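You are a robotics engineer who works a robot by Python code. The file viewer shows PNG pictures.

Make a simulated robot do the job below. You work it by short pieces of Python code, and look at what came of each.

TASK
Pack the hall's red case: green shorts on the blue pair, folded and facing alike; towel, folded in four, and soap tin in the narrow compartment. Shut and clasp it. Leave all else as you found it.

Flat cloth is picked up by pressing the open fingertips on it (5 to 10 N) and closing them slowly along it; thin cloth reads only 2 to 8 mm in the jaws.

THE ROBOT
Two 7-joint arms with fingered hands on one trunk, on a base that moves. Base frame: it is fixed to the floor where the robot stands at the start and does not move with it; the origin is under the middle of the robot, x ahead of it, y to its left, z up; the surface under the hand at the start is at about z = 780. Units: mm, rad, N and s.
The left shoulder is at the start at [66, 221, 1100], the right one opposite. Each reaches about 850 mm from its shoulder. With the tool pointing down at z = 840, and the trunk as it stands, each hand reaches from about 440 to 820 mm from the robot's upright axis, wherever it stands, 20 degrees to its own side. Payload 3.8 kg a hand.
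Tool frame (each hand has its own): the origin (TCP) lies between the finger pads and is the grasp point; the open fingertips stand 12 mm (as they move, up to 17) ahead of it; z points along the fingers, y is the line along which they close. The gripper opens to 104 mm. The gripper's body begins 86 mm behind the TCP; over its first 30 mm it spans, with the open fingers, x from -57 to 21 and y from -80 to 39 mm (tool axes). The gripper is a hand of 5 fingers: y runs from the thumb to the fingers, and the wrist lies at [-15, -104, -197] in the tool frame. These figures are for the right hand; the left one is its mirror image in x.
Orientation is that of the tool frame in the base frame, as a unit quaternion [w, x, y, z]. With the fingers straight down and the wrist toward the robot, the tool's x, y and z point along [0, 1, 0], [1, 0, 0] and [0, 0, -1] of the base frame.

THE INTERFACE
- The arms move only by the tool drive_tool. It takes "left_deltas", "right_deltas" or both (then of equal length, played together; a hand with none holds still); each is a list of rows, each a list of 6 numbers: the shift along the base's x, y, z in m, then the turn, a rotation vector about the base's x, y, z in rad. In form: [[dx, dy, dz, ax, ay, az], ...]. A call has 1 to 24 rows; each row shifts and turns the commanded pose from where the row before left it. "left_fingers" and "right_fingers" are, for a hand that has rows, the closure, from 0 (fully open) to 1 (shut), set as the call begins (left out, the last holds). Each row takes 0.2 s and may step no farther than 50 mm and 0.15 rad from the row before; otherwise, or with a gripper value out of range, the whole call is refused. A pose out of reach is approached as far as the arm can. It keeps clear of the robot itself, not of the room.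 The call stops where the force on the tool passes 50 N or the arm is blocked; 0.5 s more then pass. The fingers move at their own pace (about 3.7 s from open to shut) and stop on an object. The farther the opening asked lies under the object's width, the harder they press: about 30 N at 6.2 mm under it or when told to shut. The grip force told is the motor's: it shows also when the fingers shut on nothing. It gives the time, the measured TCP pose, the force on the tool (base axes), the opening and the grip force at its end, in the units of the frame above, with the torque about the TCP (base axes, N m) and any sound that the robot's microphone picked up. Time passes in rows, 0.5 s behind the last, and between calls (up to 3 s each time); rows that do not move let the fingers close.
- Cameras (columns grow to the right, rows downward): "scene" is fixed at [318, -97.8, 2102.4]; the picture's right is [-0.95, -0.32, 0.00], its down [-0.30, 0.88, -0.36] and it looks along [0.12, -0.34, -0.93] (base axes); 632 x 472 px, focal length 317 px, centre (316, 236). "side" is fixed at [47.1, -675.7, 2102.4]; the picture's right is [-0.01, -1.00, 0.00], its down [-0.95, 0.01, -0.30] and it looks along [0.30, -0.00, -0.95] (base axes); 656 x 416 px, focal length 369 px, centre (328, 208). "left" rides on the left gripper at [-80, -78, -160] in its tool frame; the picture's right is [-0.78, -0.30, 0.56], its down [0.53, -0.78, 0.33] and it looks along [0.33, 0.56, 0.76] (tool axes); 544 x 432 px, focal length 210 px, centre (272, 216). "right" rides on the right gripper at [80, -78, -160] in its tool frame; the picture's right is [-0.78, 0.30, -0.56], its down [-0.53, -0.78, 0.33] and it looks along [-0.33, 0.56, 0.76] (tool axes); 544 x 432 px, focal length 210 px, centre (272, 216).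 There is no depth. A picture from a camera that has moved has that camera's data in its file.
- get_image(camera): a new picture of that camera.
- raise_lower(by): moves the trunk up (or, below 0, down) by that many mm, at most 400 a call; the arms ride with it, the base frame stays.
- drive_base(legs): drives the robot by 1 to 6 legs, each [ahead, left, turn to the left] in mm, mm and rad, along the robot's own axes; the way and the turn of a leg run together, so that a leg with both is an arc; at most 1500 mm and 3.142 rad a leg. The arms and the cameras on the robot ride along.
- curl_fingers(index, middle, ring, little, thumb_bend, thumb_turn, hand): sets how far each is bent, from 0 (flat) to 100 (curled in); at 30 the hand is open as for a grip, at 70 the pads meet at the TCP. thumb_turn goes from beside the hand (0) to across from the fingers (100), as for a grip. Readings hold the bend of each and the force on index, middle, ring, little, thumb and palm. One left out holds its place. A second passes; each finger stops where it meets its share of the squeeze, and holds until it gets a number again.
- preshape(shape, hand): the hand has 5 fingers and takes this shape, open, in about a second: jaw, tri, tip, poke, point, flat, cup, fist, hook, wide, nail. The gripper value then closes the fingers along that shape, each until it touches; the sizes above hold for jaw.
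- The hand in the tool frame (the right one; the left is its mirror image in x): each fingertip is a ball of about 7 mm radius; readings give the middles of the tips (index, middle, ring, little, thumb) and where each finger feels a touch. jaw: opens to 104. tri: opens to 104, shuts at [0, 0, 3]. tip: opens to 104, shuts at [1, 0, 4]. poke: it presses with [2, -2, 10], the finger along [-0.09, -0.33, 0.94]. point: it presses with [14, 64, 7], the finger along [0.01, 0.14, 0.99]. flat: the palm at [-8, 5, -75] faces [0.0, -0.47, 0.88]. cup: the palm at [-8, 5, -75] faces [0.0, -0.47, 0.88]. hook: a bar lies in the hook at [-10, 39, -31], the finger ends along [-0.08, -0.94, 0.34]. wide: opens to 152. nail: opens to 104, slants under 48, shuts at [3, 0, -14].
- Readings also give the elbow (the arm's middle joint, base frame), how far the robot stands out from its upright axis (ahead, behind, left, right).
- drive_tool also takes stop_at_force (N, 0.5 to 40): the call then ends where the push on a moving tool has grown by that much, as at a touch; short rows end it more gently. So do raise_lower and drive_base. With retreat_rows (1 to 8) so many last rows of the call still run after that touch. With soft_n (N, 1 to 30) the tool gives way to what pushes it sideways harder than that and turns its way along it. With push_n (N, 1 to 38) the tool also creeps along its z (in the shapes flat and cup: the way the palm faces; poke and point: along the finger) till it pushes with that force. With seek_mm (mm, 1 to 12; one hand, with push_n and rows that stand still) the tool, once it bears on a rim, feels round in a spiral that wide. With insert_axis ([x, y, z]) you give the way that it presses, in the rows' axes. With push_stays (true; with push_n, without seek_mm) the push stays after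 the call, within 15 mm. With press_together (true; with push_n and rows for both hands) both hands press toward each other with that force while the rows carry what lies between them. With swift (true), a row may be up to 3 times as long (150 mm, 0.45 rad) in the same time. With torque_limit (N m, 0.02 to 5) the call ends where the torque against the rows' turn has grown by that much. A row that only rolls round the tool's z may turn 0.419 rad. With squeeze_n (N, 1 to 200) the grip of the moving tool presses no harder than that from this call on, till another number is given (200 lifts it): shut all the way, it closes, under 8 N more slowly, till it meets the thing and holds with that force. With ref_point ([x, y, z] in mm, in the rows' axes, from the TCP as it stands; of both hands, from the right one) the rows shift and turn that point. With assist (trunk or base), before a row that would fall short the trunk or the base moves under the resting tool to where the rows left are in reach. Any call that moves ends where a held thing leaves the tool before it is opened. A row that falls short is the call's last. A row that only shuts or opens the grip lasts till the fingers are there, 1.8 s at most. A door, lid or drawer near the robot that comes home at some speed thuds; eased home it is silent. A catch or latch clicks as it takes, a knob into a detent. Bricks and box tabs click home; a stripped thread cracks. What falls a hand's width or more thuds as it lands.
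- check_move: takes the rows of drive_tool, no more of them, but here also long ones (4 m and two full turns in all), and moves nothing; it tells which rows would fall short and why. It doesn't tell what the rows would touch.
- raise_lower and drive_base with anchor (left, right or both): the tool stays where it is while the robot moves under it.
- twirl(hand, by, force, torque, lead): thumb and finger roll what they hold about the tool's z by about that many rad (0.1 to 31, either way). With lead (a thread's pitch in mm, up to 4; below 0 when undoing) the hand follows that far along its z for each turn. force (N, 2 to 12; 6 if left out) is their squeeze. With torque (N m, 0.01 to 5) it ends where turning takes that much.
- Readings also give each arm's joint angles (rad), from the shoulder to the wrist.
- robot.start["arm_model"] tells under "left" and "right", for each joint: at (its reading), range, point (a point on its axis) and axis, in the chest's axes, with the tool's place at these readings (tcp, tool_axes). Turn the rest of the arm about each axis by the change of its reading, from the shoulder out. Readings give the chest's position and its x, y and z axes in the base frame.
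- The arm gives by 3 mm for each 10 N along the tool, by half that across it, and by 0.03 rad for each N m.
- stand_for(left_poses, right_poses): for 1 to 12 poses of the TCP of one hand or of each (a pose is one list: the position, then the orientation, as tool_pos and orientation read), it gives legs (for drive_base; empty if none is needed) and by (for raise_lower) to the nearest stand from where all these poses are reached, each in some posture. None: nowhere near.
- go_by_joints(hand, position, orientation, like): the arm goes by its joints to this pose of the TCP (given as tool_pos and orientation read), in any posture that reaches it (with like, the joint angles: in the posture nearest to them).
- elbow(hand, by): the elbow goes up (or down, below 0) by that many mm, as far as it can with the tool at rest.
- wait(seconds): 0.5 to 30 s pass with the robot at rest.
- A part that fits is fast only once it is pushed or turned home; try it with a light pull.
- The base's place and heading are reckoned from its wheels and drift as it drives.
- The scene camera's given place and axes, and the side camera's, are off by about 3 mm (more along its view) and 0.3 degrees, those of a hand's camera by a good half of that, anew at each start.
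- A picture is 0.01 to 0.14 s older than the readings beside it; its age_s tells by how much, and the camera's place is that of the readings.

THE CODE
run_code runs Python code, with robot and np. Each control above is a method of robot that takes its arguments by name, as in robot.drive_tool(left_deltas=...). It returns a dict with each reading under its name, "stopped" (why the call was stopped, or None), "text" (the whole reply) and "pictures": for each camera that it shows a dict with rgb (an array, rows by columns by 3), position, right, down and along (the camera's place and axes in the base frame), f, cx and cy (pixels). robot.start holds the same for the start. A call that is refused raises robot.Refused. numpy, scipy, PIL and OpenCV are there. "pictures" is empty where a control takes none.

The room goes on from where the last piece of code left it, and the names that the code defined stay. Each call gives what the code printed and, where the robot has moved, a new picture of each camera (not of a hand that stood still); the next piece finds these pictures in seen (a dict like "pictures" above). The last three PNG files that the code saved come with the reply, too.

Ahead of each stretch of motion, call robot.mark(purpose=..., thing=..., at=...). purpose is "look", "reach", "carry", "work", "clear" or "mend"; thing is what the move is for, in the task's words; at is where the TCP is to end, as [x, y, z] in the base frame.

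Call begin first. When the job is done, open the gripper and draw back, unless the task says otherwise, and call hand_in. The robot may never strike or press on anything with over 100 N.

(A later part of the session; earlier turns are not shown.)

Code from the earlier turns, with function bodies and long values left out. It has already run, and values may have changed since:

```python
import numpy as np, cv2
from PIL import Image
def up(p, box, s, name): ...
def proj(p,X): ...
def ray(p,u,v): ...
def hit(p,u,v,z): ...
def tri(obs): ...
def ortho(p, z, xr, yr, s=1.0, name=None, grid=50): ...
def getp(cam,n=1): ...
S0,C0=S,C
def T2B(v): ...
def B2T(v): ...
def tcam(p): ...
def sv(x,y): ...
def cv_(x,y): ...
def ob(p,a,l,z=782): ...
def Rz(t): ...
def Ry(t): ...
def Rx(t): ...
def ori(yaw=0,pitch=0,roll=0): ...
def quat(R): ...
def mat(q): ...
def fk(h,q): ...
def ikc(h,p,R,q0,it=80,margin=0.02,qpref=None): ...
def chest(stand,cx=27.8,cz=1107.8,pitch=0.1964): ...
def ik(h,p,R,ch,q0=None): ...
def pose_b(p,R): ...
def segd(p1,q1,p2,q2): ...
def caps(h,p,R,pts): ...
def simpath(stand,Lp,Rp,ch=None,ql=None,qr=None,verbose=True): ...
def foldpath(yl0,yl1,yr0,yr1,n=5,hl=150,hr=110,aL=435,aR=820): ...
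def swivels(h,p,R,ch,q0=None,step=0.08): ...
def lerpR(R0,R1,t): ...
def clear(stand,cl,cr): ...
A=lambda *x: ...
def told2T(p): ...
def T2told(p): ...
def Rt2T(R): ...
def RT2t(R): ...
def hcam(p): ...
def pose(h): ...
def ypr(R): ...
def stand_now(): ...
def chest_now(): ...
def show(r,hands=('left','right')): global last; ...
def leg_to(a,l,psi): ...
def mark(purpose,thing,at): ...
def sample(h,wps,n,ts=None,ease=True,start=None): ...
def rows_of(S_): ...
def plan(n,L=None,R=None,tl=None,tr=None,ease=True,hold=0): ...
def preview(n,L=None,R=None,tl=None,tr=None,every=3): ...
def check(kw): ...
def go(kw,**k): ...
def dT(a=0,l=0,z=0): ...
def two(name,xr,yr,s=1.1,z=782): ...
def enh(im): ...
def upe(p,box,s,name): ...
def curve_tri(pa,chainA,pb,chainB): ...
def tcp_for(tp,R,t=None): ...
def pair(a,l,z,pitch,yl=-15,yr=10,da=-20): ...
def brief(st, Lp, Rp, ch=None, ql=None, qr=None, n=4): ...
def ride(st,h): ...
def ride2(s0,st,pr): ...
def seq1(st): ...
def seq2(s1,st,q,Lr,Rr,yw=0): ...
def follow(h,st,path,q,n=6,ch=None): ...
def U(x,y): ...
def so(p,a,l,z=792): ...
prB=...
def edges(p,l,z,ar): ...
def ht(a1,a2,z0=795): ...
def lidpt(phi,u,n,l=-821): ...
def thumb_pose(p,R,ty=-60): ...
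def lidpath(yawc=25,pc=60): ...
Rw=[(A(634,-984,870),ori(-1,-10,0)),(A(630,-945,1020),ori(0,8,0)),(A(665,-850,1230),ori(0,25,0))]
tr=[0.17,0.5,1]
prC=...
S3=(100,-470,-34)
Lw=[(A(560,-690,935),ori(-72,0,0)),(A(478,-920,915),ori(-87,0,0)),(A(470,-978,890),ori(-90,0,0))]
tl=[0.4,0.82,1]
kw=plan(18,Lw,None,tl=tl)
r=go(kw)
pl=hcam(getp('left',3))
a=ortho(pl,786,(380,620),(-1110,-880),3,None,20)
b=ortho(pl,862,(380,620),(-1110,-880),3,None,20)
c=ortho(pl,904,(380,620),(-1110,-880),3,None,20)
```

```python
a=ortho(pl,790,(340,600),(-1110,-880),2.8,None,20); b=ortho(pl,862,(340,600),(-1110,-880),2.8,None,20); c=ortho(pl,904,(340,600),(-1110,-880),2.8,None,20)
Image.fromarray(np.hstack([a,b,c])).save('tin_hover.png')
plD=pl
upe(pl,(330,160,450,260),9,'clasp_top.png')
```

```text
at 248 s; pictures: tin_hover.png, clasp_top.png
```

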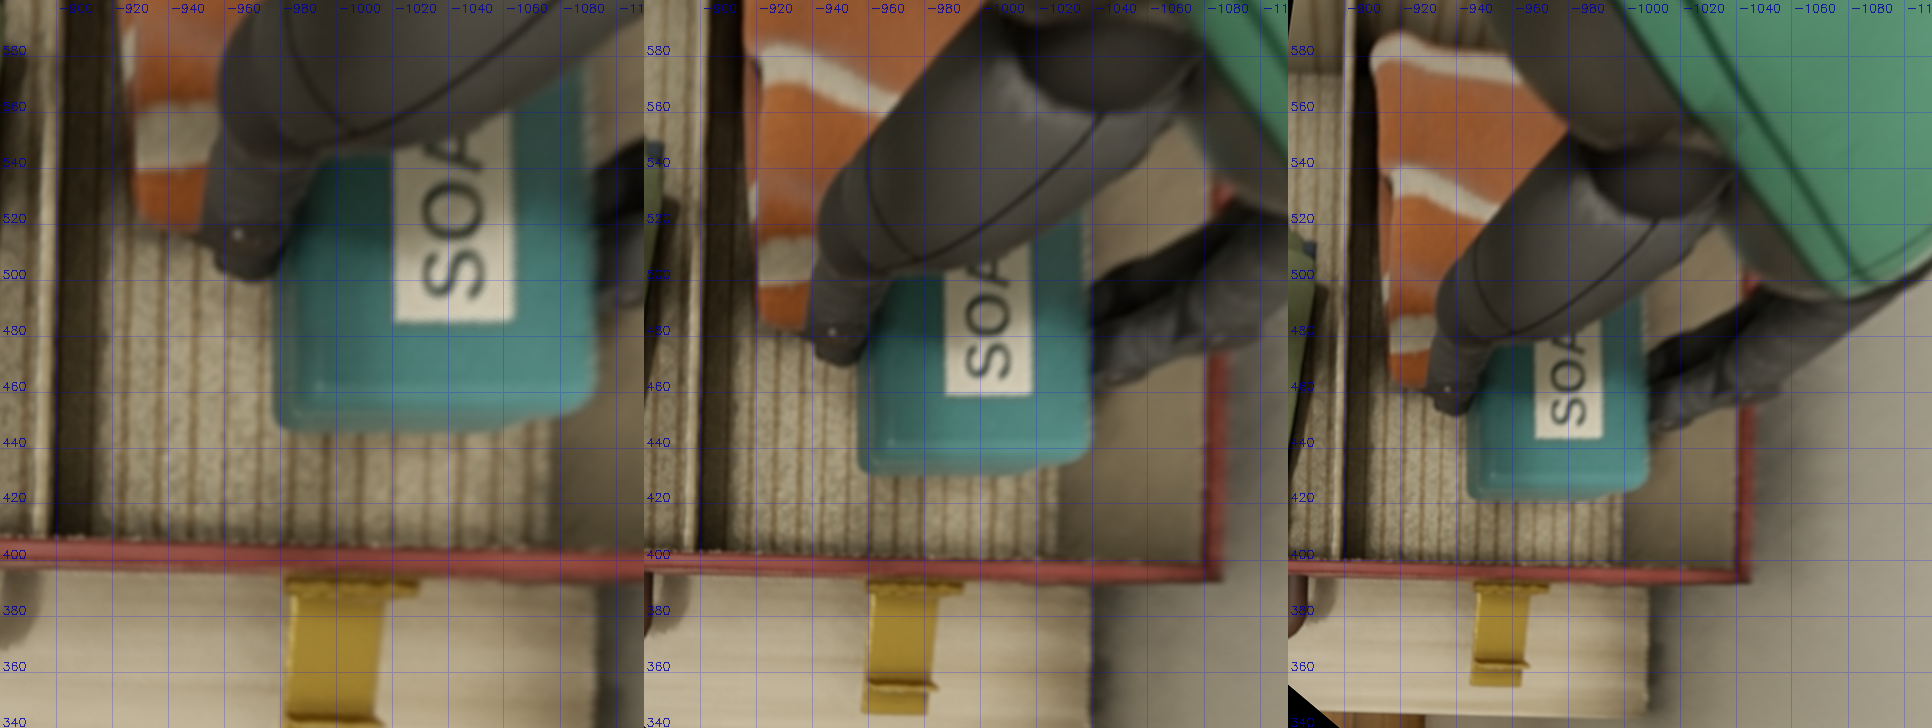

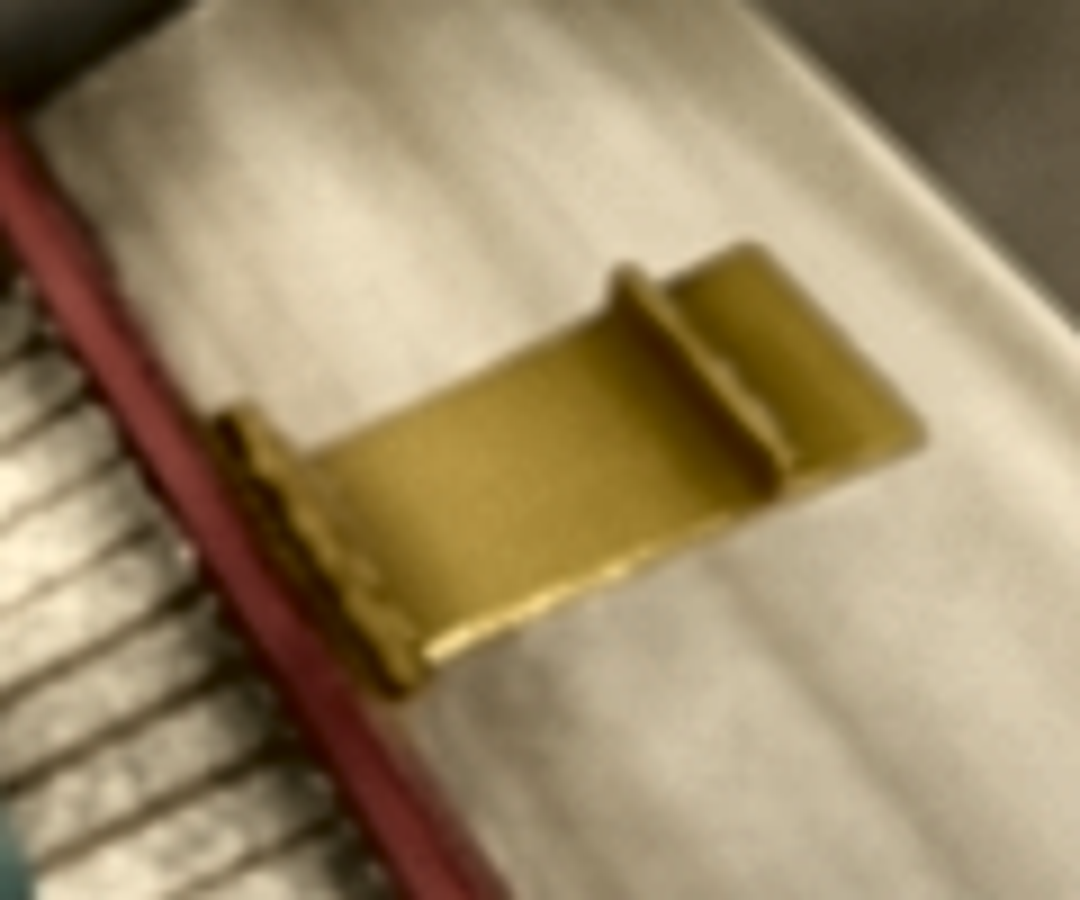

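```python
kw=plan(7,[(A(460,-976,860),ori(-91,0,0)),(A(458,-975,812),ori(-91,0,0))],None,tl=[0.42,1]); r=check(kw)
if 'every row is in reach' in r['text']:
    r=go(kw)
    r=go(dict(left_deltas=[dT(0,0,-3)]*6),stop_at_force=2.5)
    pl=hcam(getp('left',3)); plE=pl
    up(pl,(150,130,470,400),3,'tin_down.png')
```

```text
check: every row is in reach
left fingertips at the last pose, as now bent (base frame): [[206.0, -1082.0, 808.0], [223.0, -1086.0, 809.0], [248.0, -1054.0, 878.0], [260.0, -1055.0, 883.0], [230.0, -1020.0, 809.0]]
t 249.5 stopped: None | stand [  99.7 -477.1  -34.2] chest [ 121. -487. 1108.] pitch 0.196 travel [-183.0, 273.0]
  left [ 457.4 -975.2  811. ] ypr [-90.8  -0.    0.1] F [-0.3  0.  -1.4] gap 50.5 grip 10.8 ff [5.8, 4.7, 0.0, 0.1, 10.4, 0.0] elb [ 462. -543. 1038.] q [ 1.54 -0.17 -1.51  0.87  1.3  -0.86  0.06]
  right [ 666.1 -850.8 1226.7] ypr [ 0.1 24.6 -0. ] F [-0.2 -0.2  0. ] gap 63.6 grip 0.0 ff [0.0, 0.0, 0.0, 0.0, 0.1, 0.1] elb [ 217. -904. 1181.] q [ 2.    0.34 -1.1   1.13  1.31 -1.11  0.22]
  + left_touch [[-9.2, 28.5, 4.1], [7.8, 27.4, 3.9], None, None, [-0.9, -27.8, 3.2]]
  + left joints allow a turn about the tool's z of [0.349, -1.047]
t 251.1 stopped: stopped in row 6 (left hand): the force on the tool changed by as much as was asked; the commanded pose now lies on the row's line, as far along as the tool got | stand [  99.7 -477.1  -34.2] chest [ 121. -487. 1108.] pitch 0.196 travel [-183.0, 273.0]
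  left [ 457.9 -975.2  802.1] ypr [-90.8  -0.    0.1] F [-0.2 -0.  -1.4] gap 50.3 grip 10.7 ff [5.3, 5.1, 0.0, 0.0, 10.3, 0.0] elb [ 461. -544. 1034.] q [ 1.52 -0.17 -1.51  0.86  1.29 -0.84  0.05]
  right [ 666.3 -851.  1226.3] ypr [ 0.2 24.6 -0. ] F [-0.3 -0.4  0. ] gap 63.6 grip 0.1 ff [0.0, 0.1, 0.0, 0.0, 0.1, 0.0] elb [ 217. -904. 1181.] q [ 2.    0.34 -1.1   1.13  1.31 -1.11  0.22]
  + left_touch [[-7.9, 27.9, 4.5], [8.7, 27.5, 3.1], None, None, [0.9, -27.9, 1.9]]
  + left joints allow a turn about the tool's z of [0.349, -1.047]
  + stopped in row 6 (left hand) the force on the tool changed by as much as was asked; the commanded pose now lies on the row's line, as far along as the tool got
at 251 s; pictures: scene, left, side, tin_down.png
```

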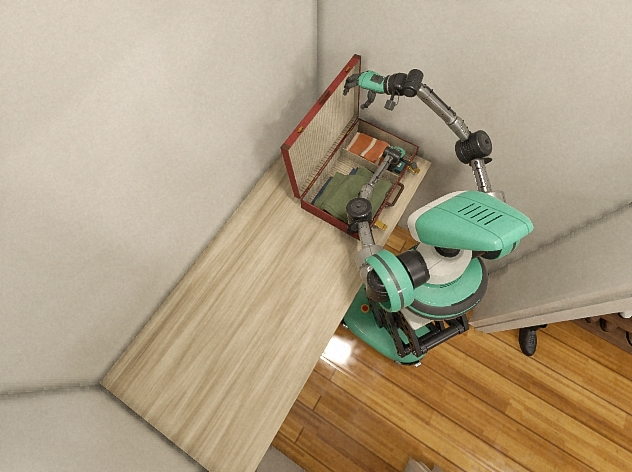

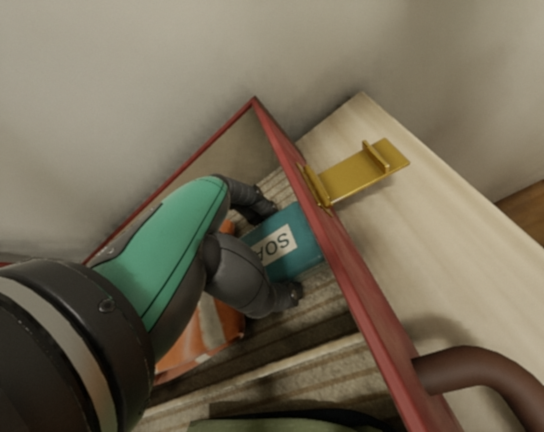

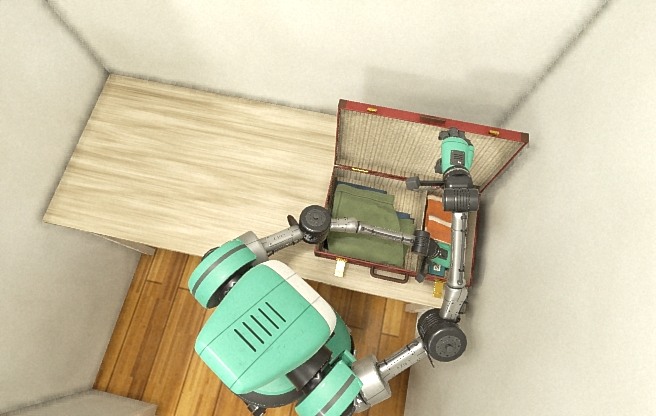

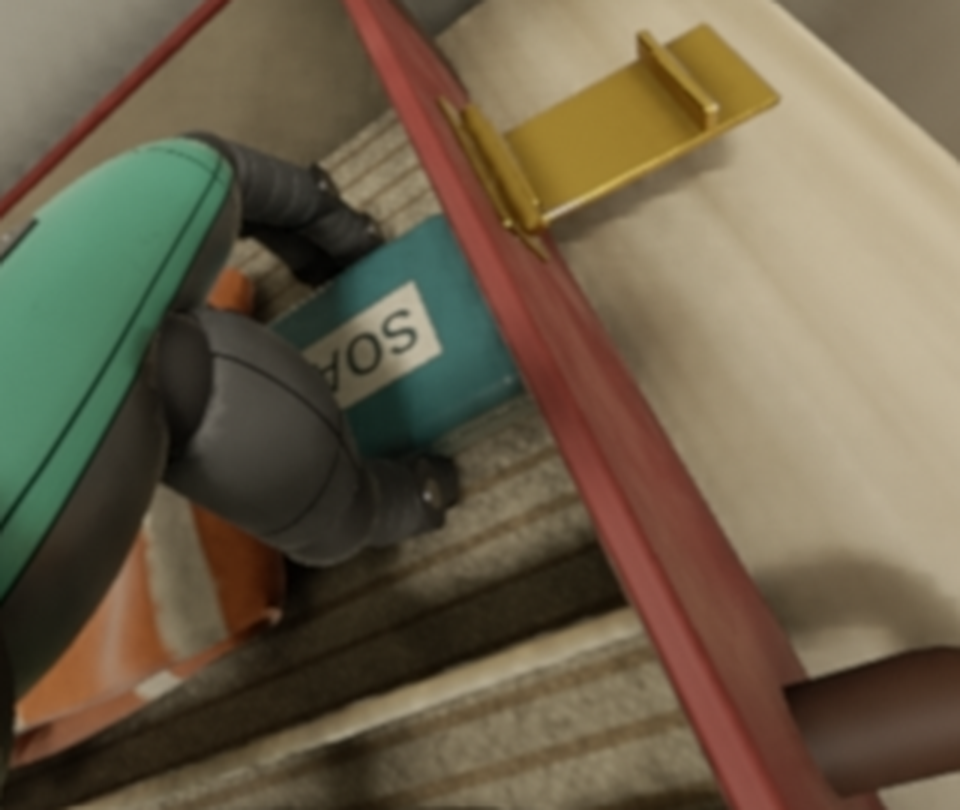

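```python
p0,R0=pose('left')
Lw=[(p0+A(0,0,-2),R0),(p0+A(0,0,0),R0),(A(459,-972,890),ori(-90,0,0)),(A(530,-740,935),ori(-76,0,0)),(A(650,-400,940),ori(-58,0,0))]
tl=[0.05,0.13,0.33,0.62,1]
kw=plan(24,Lw,None,tl=tl,ease=False); r=check(kw)
print(np.round(np.array(kw['left_deltas'])[:,:3]*1000).tolist())
preview(24,Lw,None,tl=tl,every=6)
```

```text
check: every row is in reach
left fingertips at the last pose, as now bent (base frame): [[539.0, -567.0, 936.0], [554.0, -561.0, 937.0], [559.0, -521.0, 1006.0], [569.0, -515.0, 1011.0], [526.0, -501.0, 937.0]]
[[0.0, 0.0, -2.0], [0.0, 0.0, 0.0], [0.0, 0.0, 1.0], [0.0, 0.0, 8.0], [0.0, 0.0, 19.0], [0.0, 1.0, 24.0], [1.0, 1.0, 23.0], [1.0, 1.0, 15.0], [6.0, 10.0, 10.0], [13.0, 23.0, 9.0], [18.0, 32.0, 8.0], [21.0, 38.0, 7.0], [23.0, 40.0, 5.0], [22.0, 39.0, 4.0], [20.0, 34.0, 2.0], [19.0, 32.0, 1.0], [20.0, 32.0, 1.0], [20.0, 33.0, 1.0], [21.0, 33.0, 1.0], [21.0, 34.0, 1.0], [22.0, 34.0, 0.0], [22.0, 34.0, 0.0], [22.0, 35.0, 0.0], [23.0, 35.0, 0.0]]
[ 458. -975.  826.] [ 666. -851. 1226.] err 0 0 elb [ 466. -542. 1044.] [ 217. -904. 1181.] {'arms': (155, 'cam', 'elbow'), 'wallL': (758, 'upper'), 'wallR': (72, 'fing'), 'table': (164, 'wrist'), 'torso': (160, 'elbow')} 
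     [ 1.56 -0.16 -1.49  0.89  1.3  -0.88  0.07] [ 2.    0.34 -1.1   1.12  1.31 -1.11  0.22]
[ 493. -860.  924.] [ 666. -851. 1226.] err 0 0 elb [ 550. -432. 1088.] [ 217. -904. 1181.] {'arms': (142, 'cam', 'elbow'), 'wallL': (758, 'upper'), 'wallR': (132, 'elbow'), 'table': (236, 'elbow'), 'torso': (231, 'elbow')} 
     [ 1.71  0.32 -1.45  1.56  1.26 -1.08  0.43] [ 2.    0.34 -1.1   1.12  1.31 -1.11  0.22]
[ 582. -587.  939.] [ 666. -851. 1226.] err 0 0 elb [ 519. -159. 1098.] [ 217. -904. 1181.] {'arms': (286, 'wrist', 'cam'), 'wallL': (570, 'elbow'), 'wallR': (132, 'elbow'), 'table': (246, 'elbow'), 'torso': (223, 'cam')} 
     [ 1.68  1.29 -1.36  2.25  1.38 -1.08  0.42] [ 2.    0.34 -1.1   1.12  1.31 -1.11  0.22]
[ 650. -400.  940.] [ 666. -851. 1226.] err 0 0 elb [ 392.  -55. 1113.] [ 217. -904. 1181.] {'arms': (342, 'upper', 'upper'), 'wallL': (466, 'elbow'), 'wallR': (132, 'elbow'), 'table': (261, 'elbow'), 'torso': (231, 'elbow')} 
     [ 1.65  1.86 -1.36  2.21  1.71 -0.99 -0.08] [ 2.    0.34 -1.1   1.12  1.31 -1.11  0.22]
at 251 s; pictures: scene, side
```

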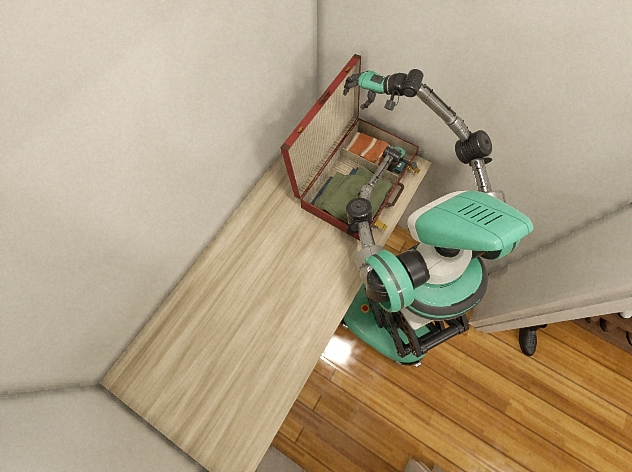

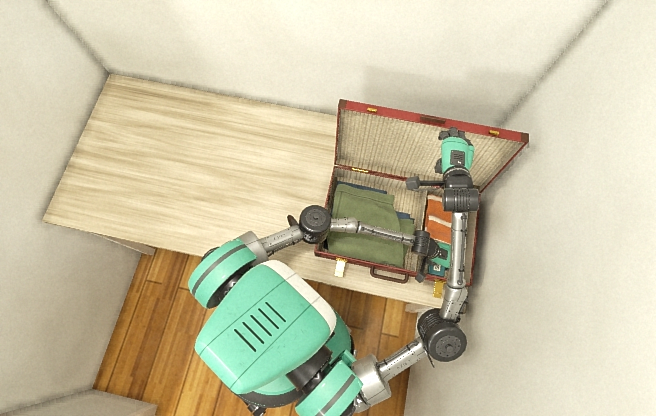

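```python
mark('clear','soap tin',(650,-400,940))
r=go(kw,left_fingers=0.3)
two('two.png',(330,780),(-1120,-540),1.6,800)
prF=hcam(getp('right',4)); upe(prF,(190,150,330,260),8,'tab.png')
```

```text
t 256.6 stopped: None | stand [  99.7 -477.1  -34.2] chest [ 121. -487. 1109.] pitch 0.196 travel [-183.0, 273.0]
  left [ 649.7 -399.4  940.2] ypr [-58.2   0.1  -0. ] F [-0.2  0.2 -0.1] gap 73.3 grip 0.0 ff [0.0, 0.0, 0.0, 0.0, 0.0, 0.1] elb [ 392.  -55. 1108.] q [ 1.72  1.86 -1.41  2.21  1.7  -1.01 -0.09]
  right [ 666.  -850.8 1226.5] ypr [ 0.2 24.6 -0. ] F [-0.3 -0.3  0. ] gap 63.6 grip 0.0 ff [0.0, 0.1, 0.1, 0.1, 0.0, 0.1] elb [ 217. -904. 1181.] q [ 2.    0.34 -1.1   1.13  1.31 -1.11  0.22]
  + left joints allow a turn about the tool's z of [3.142, -1.745]
at 257 s; pictures: scene, left, side, two.png, tab.png
```

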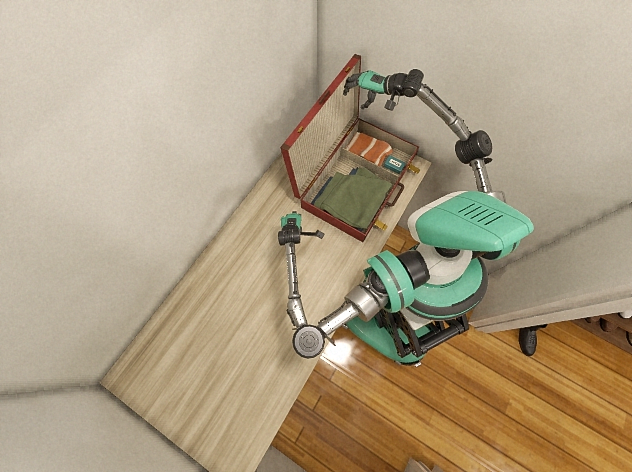

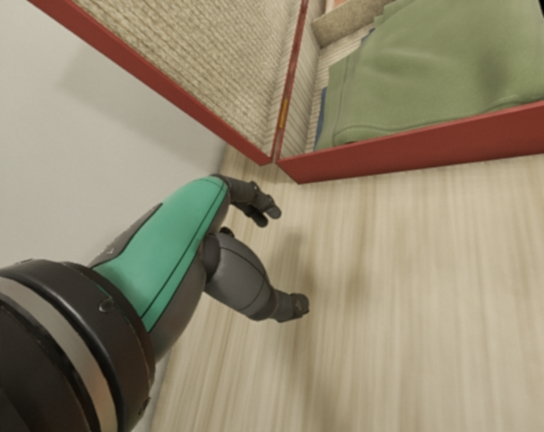

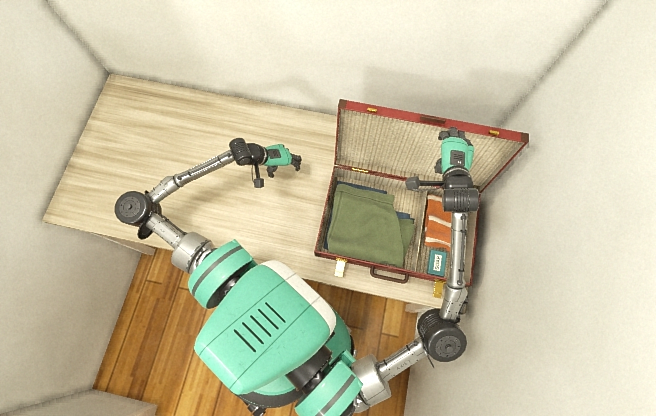

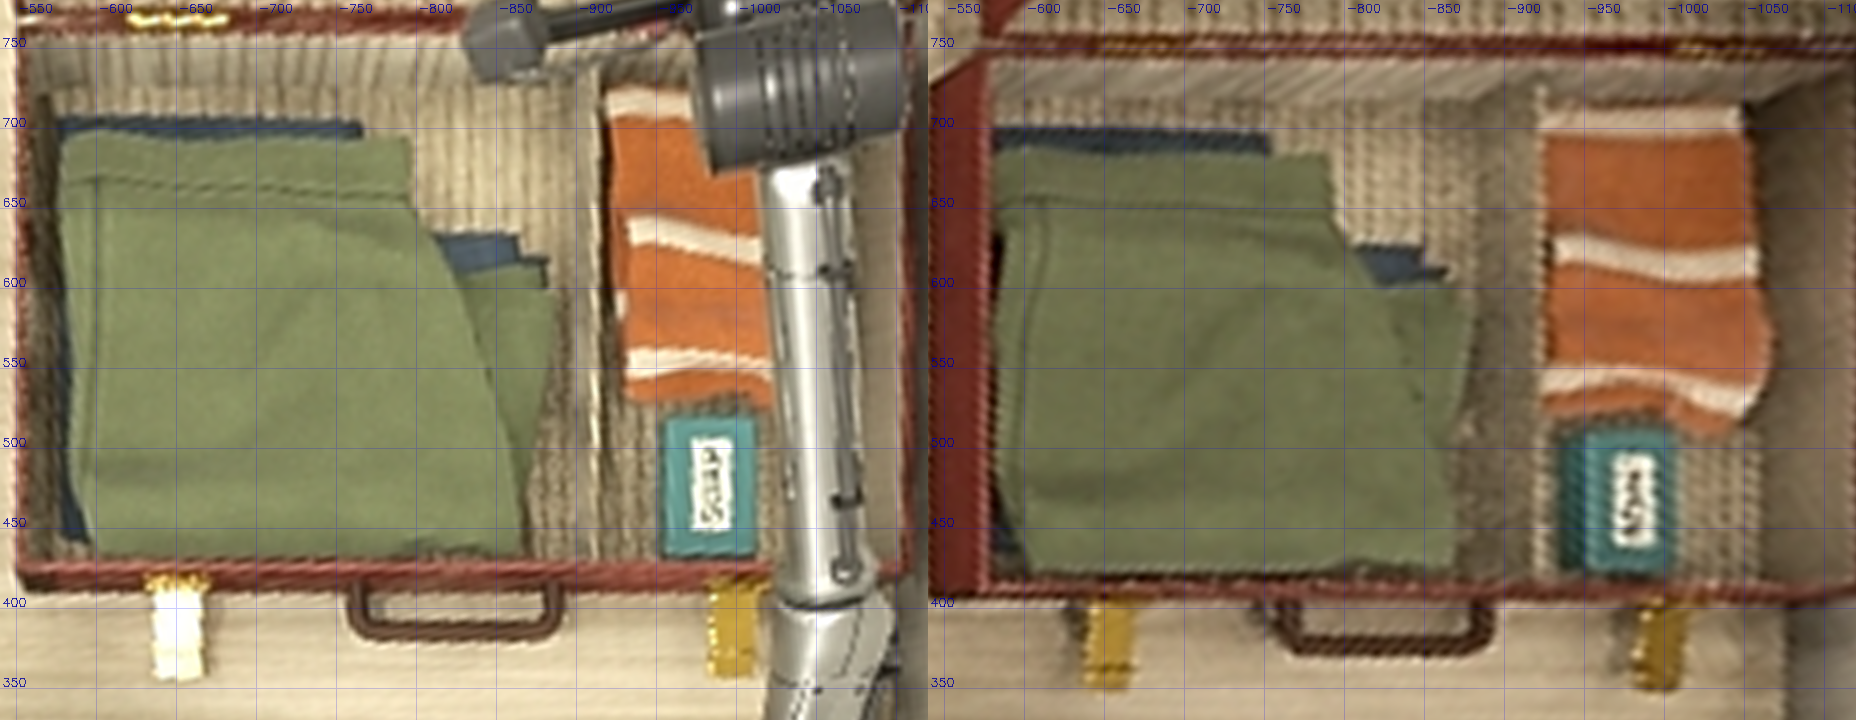

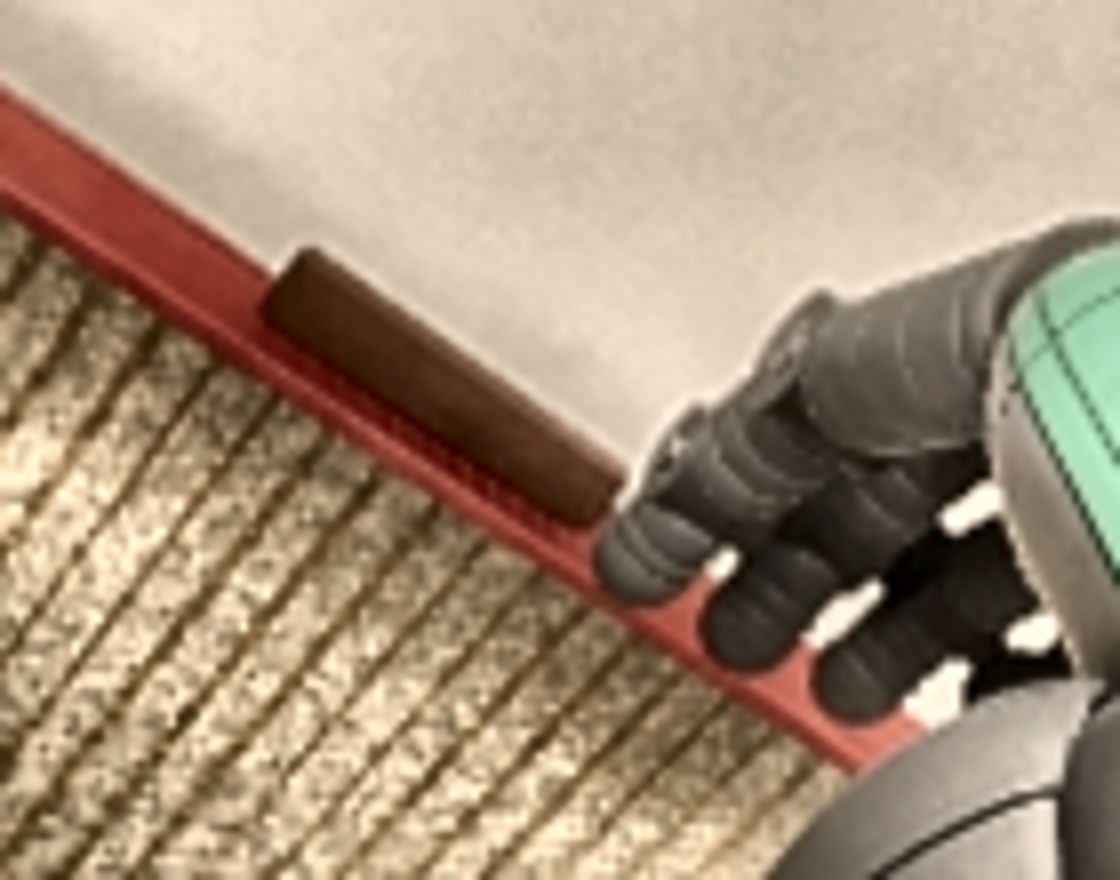

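```python
a=ortho(tcam(S0),800,(400,760),(-930,-540),2.2,None,0); b=ortho(tcam(getp('side',4)),800,(400,760),(-930,-540),2.2,None,0)
Image.fromarray(np.hstack([a,b])).save('cmp.png')
up(prF,(0,30,380,432),3,'F.png')
up(prB,(0,0,544,300),3,'B.png')
print(prC['position'],prF['position'])
for box in [(10,40,150,140),(170,330,270,420)]:
    x0,y0,x1,y1=box
    g=lambda p: cv2.cvtColor(p['rgb'][y0:y1,x0:x1],cv2.COLOR_RGB2GRAY).astype(np.float32)
    print(cv2.phaseCorrelate(g(prC),g(prF)))
```

```text
[ 527.69309908 -770.53287271 1340.        ] [ 528.3880021  -770.88939732 1339.3       ]
((0.20818512404461842, 0.7158230156266256), 0.9437780657079484)
((0.17852205916224761, 1.4785221783126374), 0.893774938583374)
at 257 s; pictures: cmp.png, F.png, B.png
```

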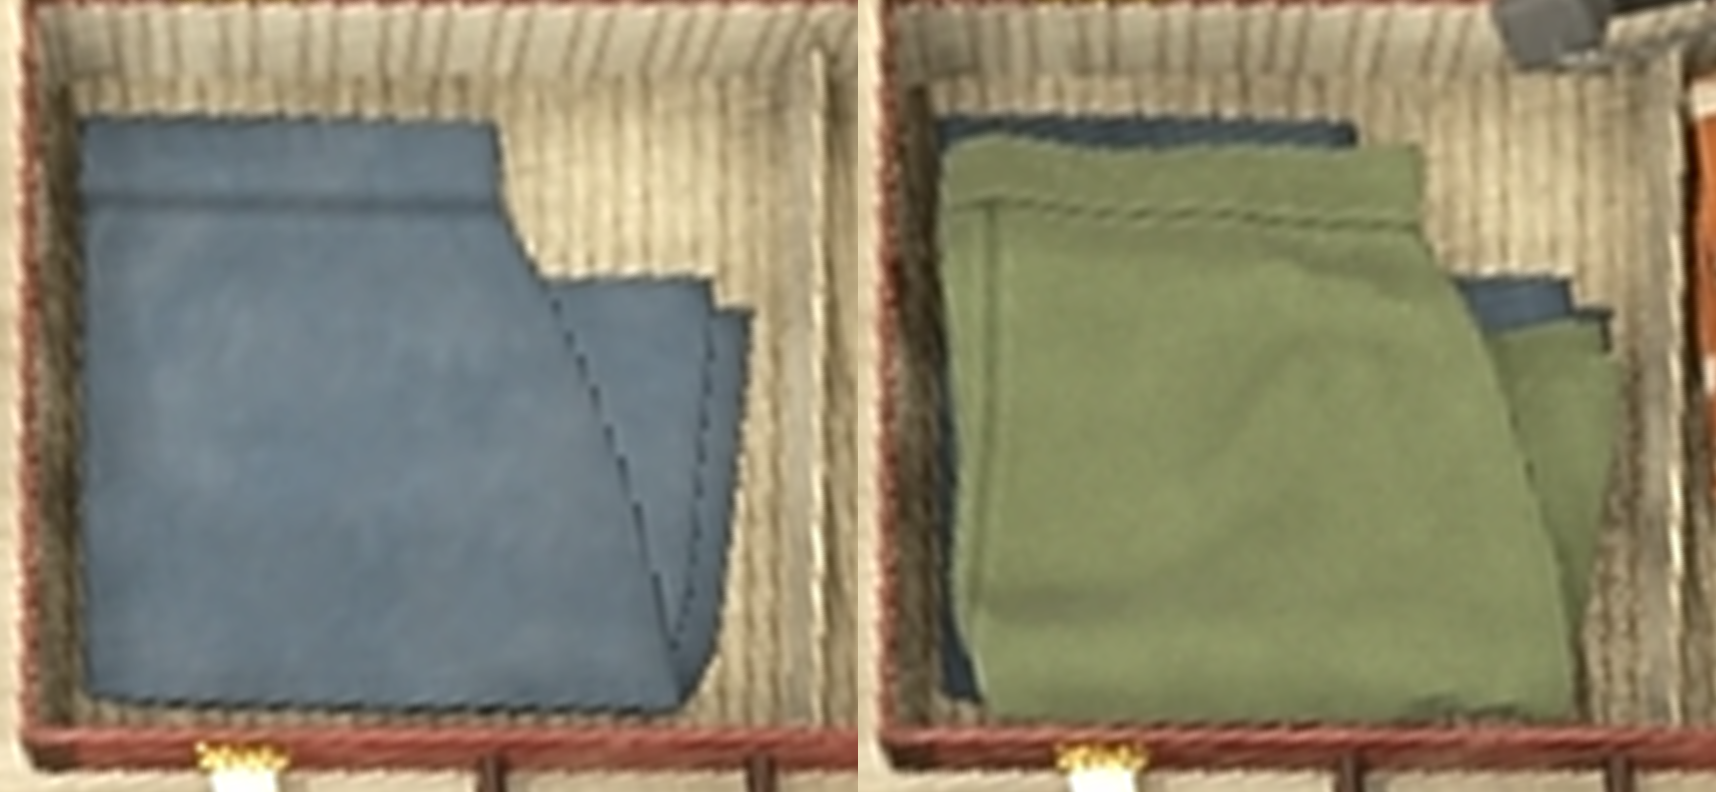

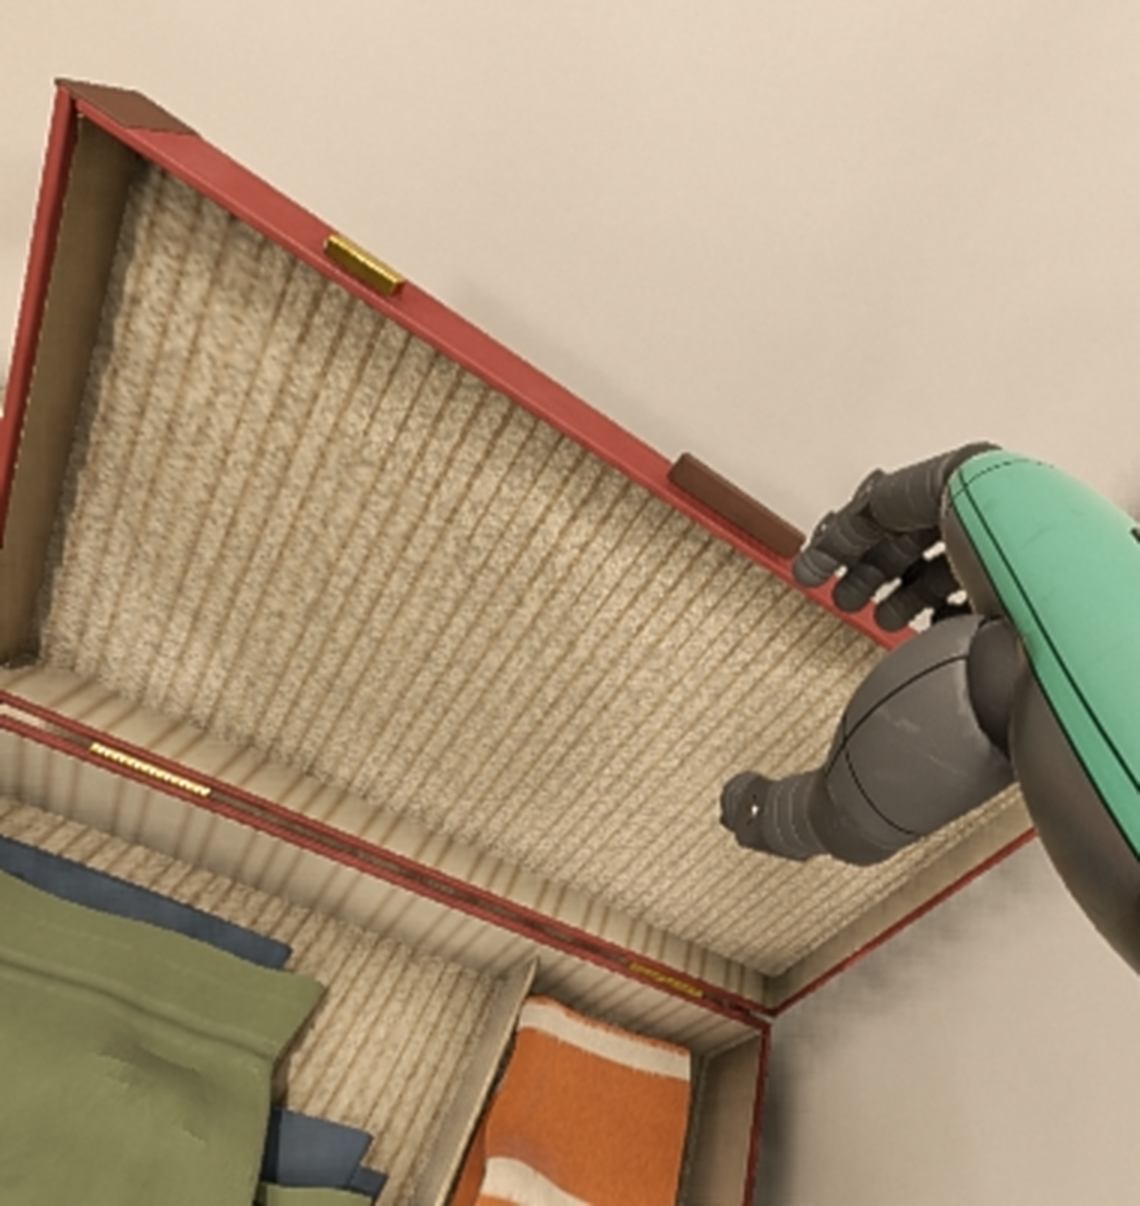

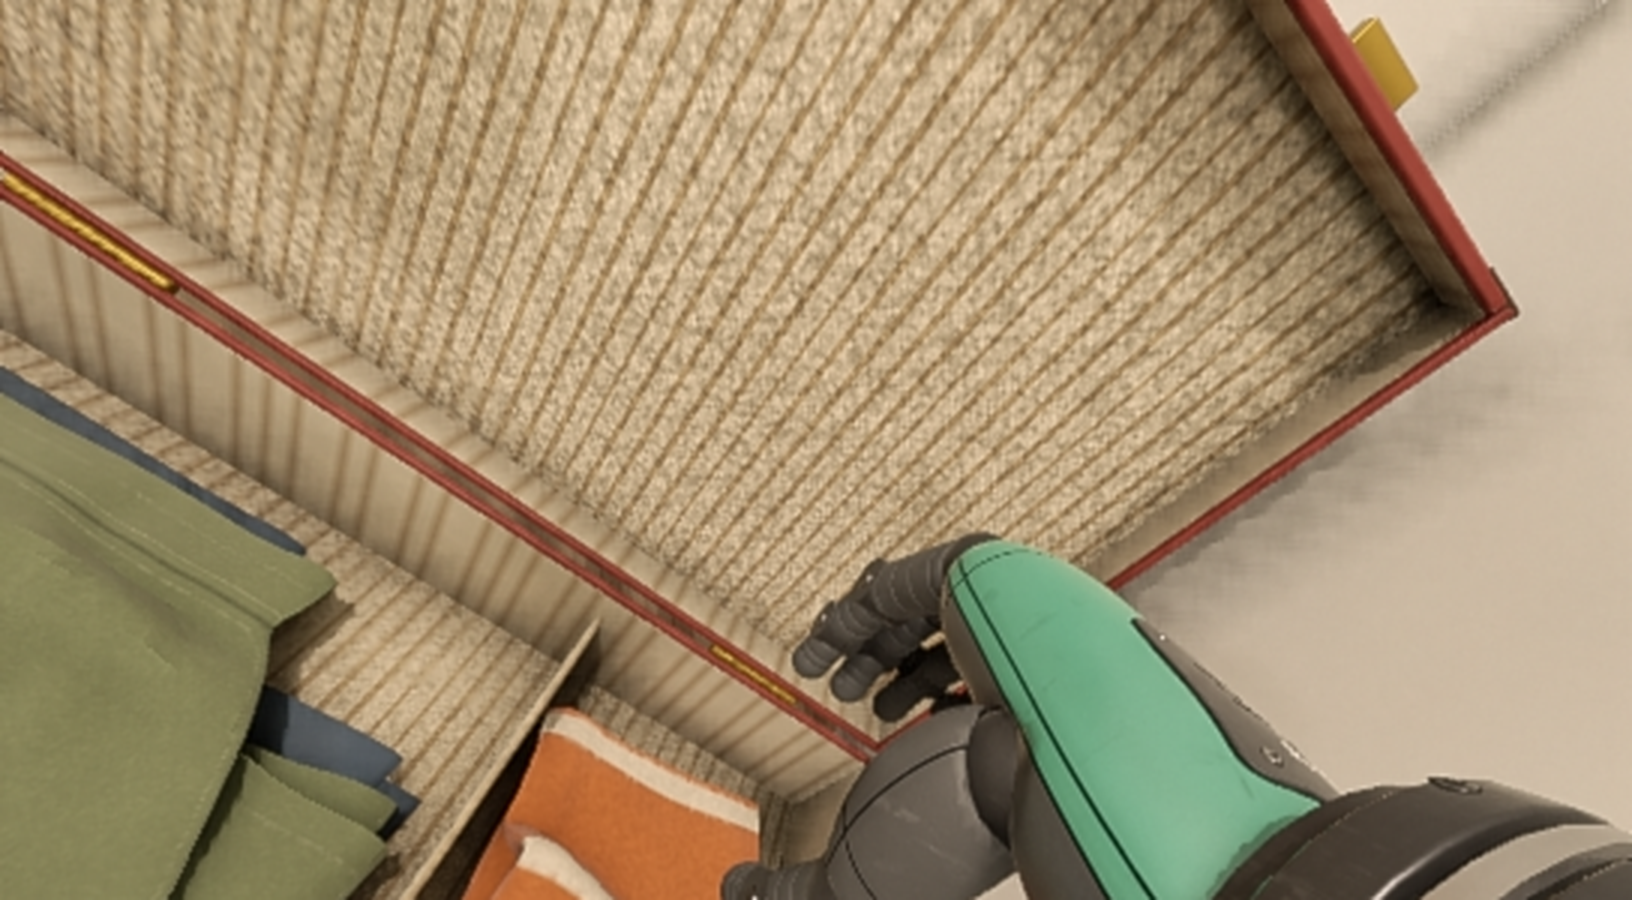

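```python
def F3(x,y,sh=(0,0)): return (x/3-sh[0],30+y/3-sh[1])
def B3(x,y): return (x/3,y/3)
shH=(0.2,1.4); shT=(0.2,0.7)
print('hinge L right end',tri([(prC,*F3(207,792,shH)),(prB,*B3(174,287))]))
print('hinge R left end',tri([(prC,*F3(631,966,shH)),(prB,*B3(712,650))]))
print('hinge R right end',tri([(prC,*F3(700,994,shH)),(prB,*B3(794,701))]))
print('divider top',tri([(prC,*F3(537,960,shH)),(prB,*B3(599,622))]))
def plane(p,uv1,uv2):
    n=np.cross(ray(p,*uv1),ray(p,*uv2)); n/=np.linalg.norm(n); return n,n@p['position']
def line_at(pl1,pl2,l):
    return np.linalg.solve(np.array([pl1[0],pl2[0],[0,1,0]]),[pl1[1],pl2[1],l]).round(1)
def T8(x,y,sh=(0,0)): return (190+x/8-sh[0],150+y/8-sh[1])
innerC=plane(prC,F3(80,112,shT),T8(855,772,shT)); innerB=plane(prB,B3(1288,2),B3(1487,318))
print('rim inner edge',[line_at(innerC,innerB,l) for l in (-600,-821,-1050)])
outerC=plane(prC,F3(72,93,shT),T8(600,556,shT)); outerB=plane(prB,B3(1327,2),B3(1511,310))
print('rim outer edge',[line_at(outerC,outerB,l) for l in (-600,-821,-1050)])
upe(prF,(210,165,290,230),14,'tab2.png')
```

```text
hinge L right end (array([ 743. , -685.3,  857.1]), array([0.5, 0.5]))
hinge R left end (array([ 730.1, -970. ,  863.6]), array([1.3, 1.3]))
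hinge R right end (array([  725.9, -1026. ,   869.5]), array([1.4, 1.4]))
divider top (array([ 724.1, -911.2,  839. ]), array([1., 1.]))
rim inner edge [array([ 782.9, -600. , 1178.7]), array([ 776.2, -821. , 1181.2]), array([  769.3, -1050. ,  1183.9])]
rim outer edge [array([ 779.3, -600. , 1186. ]), array([ 777.2, -821. , 1188.4]), array([  775.1, -1050. ,  1191. ])]
at 257 s; pictures: tab2.png
```

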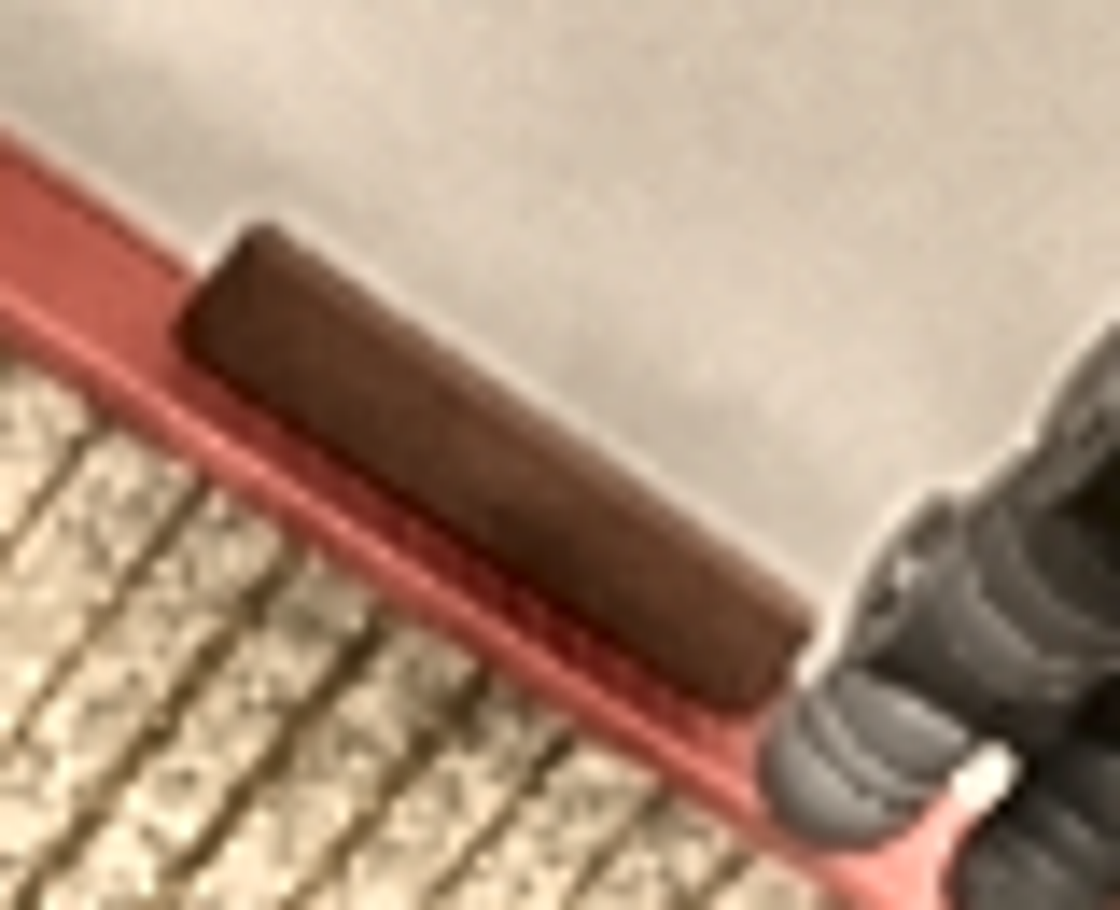

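```python
def T14(x,y): return (210+x/14,165+y/14)
def hitplane(p,uv,P0,n):
    d=ray(p,*uv); t=((P0-p['position'])@n)/(d@n); return p['position']+t*d
f=np.radians(97); uh=A(-np.cos(f),0,np.sin(f)); nh=A(np.sin(f),0,np.cos(f))
E=hit(prF,*T14(480,612),1188.4); print('rim outer edge in F',E.round(1))
for nm,xy in dict(baseL=(172,335),baseM=(450,535),baseR=(735,718),far=(100,203)).items():
    P=hitplane(prF,T14(*xy),E,uh); print(nm,P.round(1),'n',round((P-E)@nh,1))
B0=hitplane(prF,T14(450,535),E,uh)
for nm,xy in dict(topL=(250,232),topM=(520,425),topR=(805,640),topback=(540,408)).items():
    P=hitplane(prF,T14(*xy),B0,nh); print(nm,P.round(1),'du',round((P-E)@uh,1))
# clasp from two left views
def D9(x,y): return (330+x/9,160+y/9)
def E3(x,y): return (150+x/3,130+y/3)
for nm,(d,e) in dict(tipL=((925,435),(780,100)),tipR=((752,242),(707,24)),ribLtop=((790,462),(712,108)),ribRtop=((622,265),(645,35)),ribLbase=((775,495),(712,128)),rootL=((428,660),(545,222)),rootR=((305,462),(505,135)),barrelR=((243,405),(470,106)),corner=((32,122),(437,37))).items():
    print(nm,tri([(plD,*D9(*d)),(plE,*E3(*e))]))
print('rim corner',tri([(plD,313,149),(plE,254.5,97)]),'table corner',tri([(plD,386,138),(plE,362,92.5)]))
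```

```text
rim outer edge in F [ 769.8 -831.6 1188.4]
baseL [ 783.5 -793.6 1186.7] n 13.8
baseM [ 781.  -826.8 1187. ] n 11.3
baseR [ 782.9 -863.1 1186.8] n 13.3
far [ 800.7 -781.6 1184.6] n 31.1
topL [ 782.8 -793.5 1201.5] du 14.5
topM [ 782.7 -825.4 1201. ] du 14.1
topR [ 782.5 -862.5 1199.5] du 12.6
topback [ 783.  -825.8 1203.7] du 16.8
tipL (array([ 336.6, -969.5,  824.2]), array([0.1, 0.1]))
tipR (array([ 335.2, -997.5,  822.9]), array([0.1, 0.1]))
ribLtop (array([ 349.8, -969.5,  837. ]), array([0.1, 0.1]))
ribRtop (array([ 347.9, -999.4,  830.8]), array([0., 0.]))
ribLbase (array([ 351.2, -969.4,  830.3]), array([0.3, 0.3]))
rootL (array([ 388.6, -969.1,  836.7]), array([0.8, 0.8]))
rootR (array([ 386.4, -996.7,  834.6]), array([0., 0.]))
barrelR (array([  388.7, -1001.3,   845.9]), array([0.2, 0.2]))
corner (array([  390.2, -1092.1,   788.2]), array([0.5, 0.5]))
rim corner (array([  393. , -1078.4,   868.5]), array([0.1, 0.1])) table corner (array([  305.7, -1098.9,   777.4]), array([1.5, 1.5]))
at 257 s; pictures: none, as the robot has not moved
```

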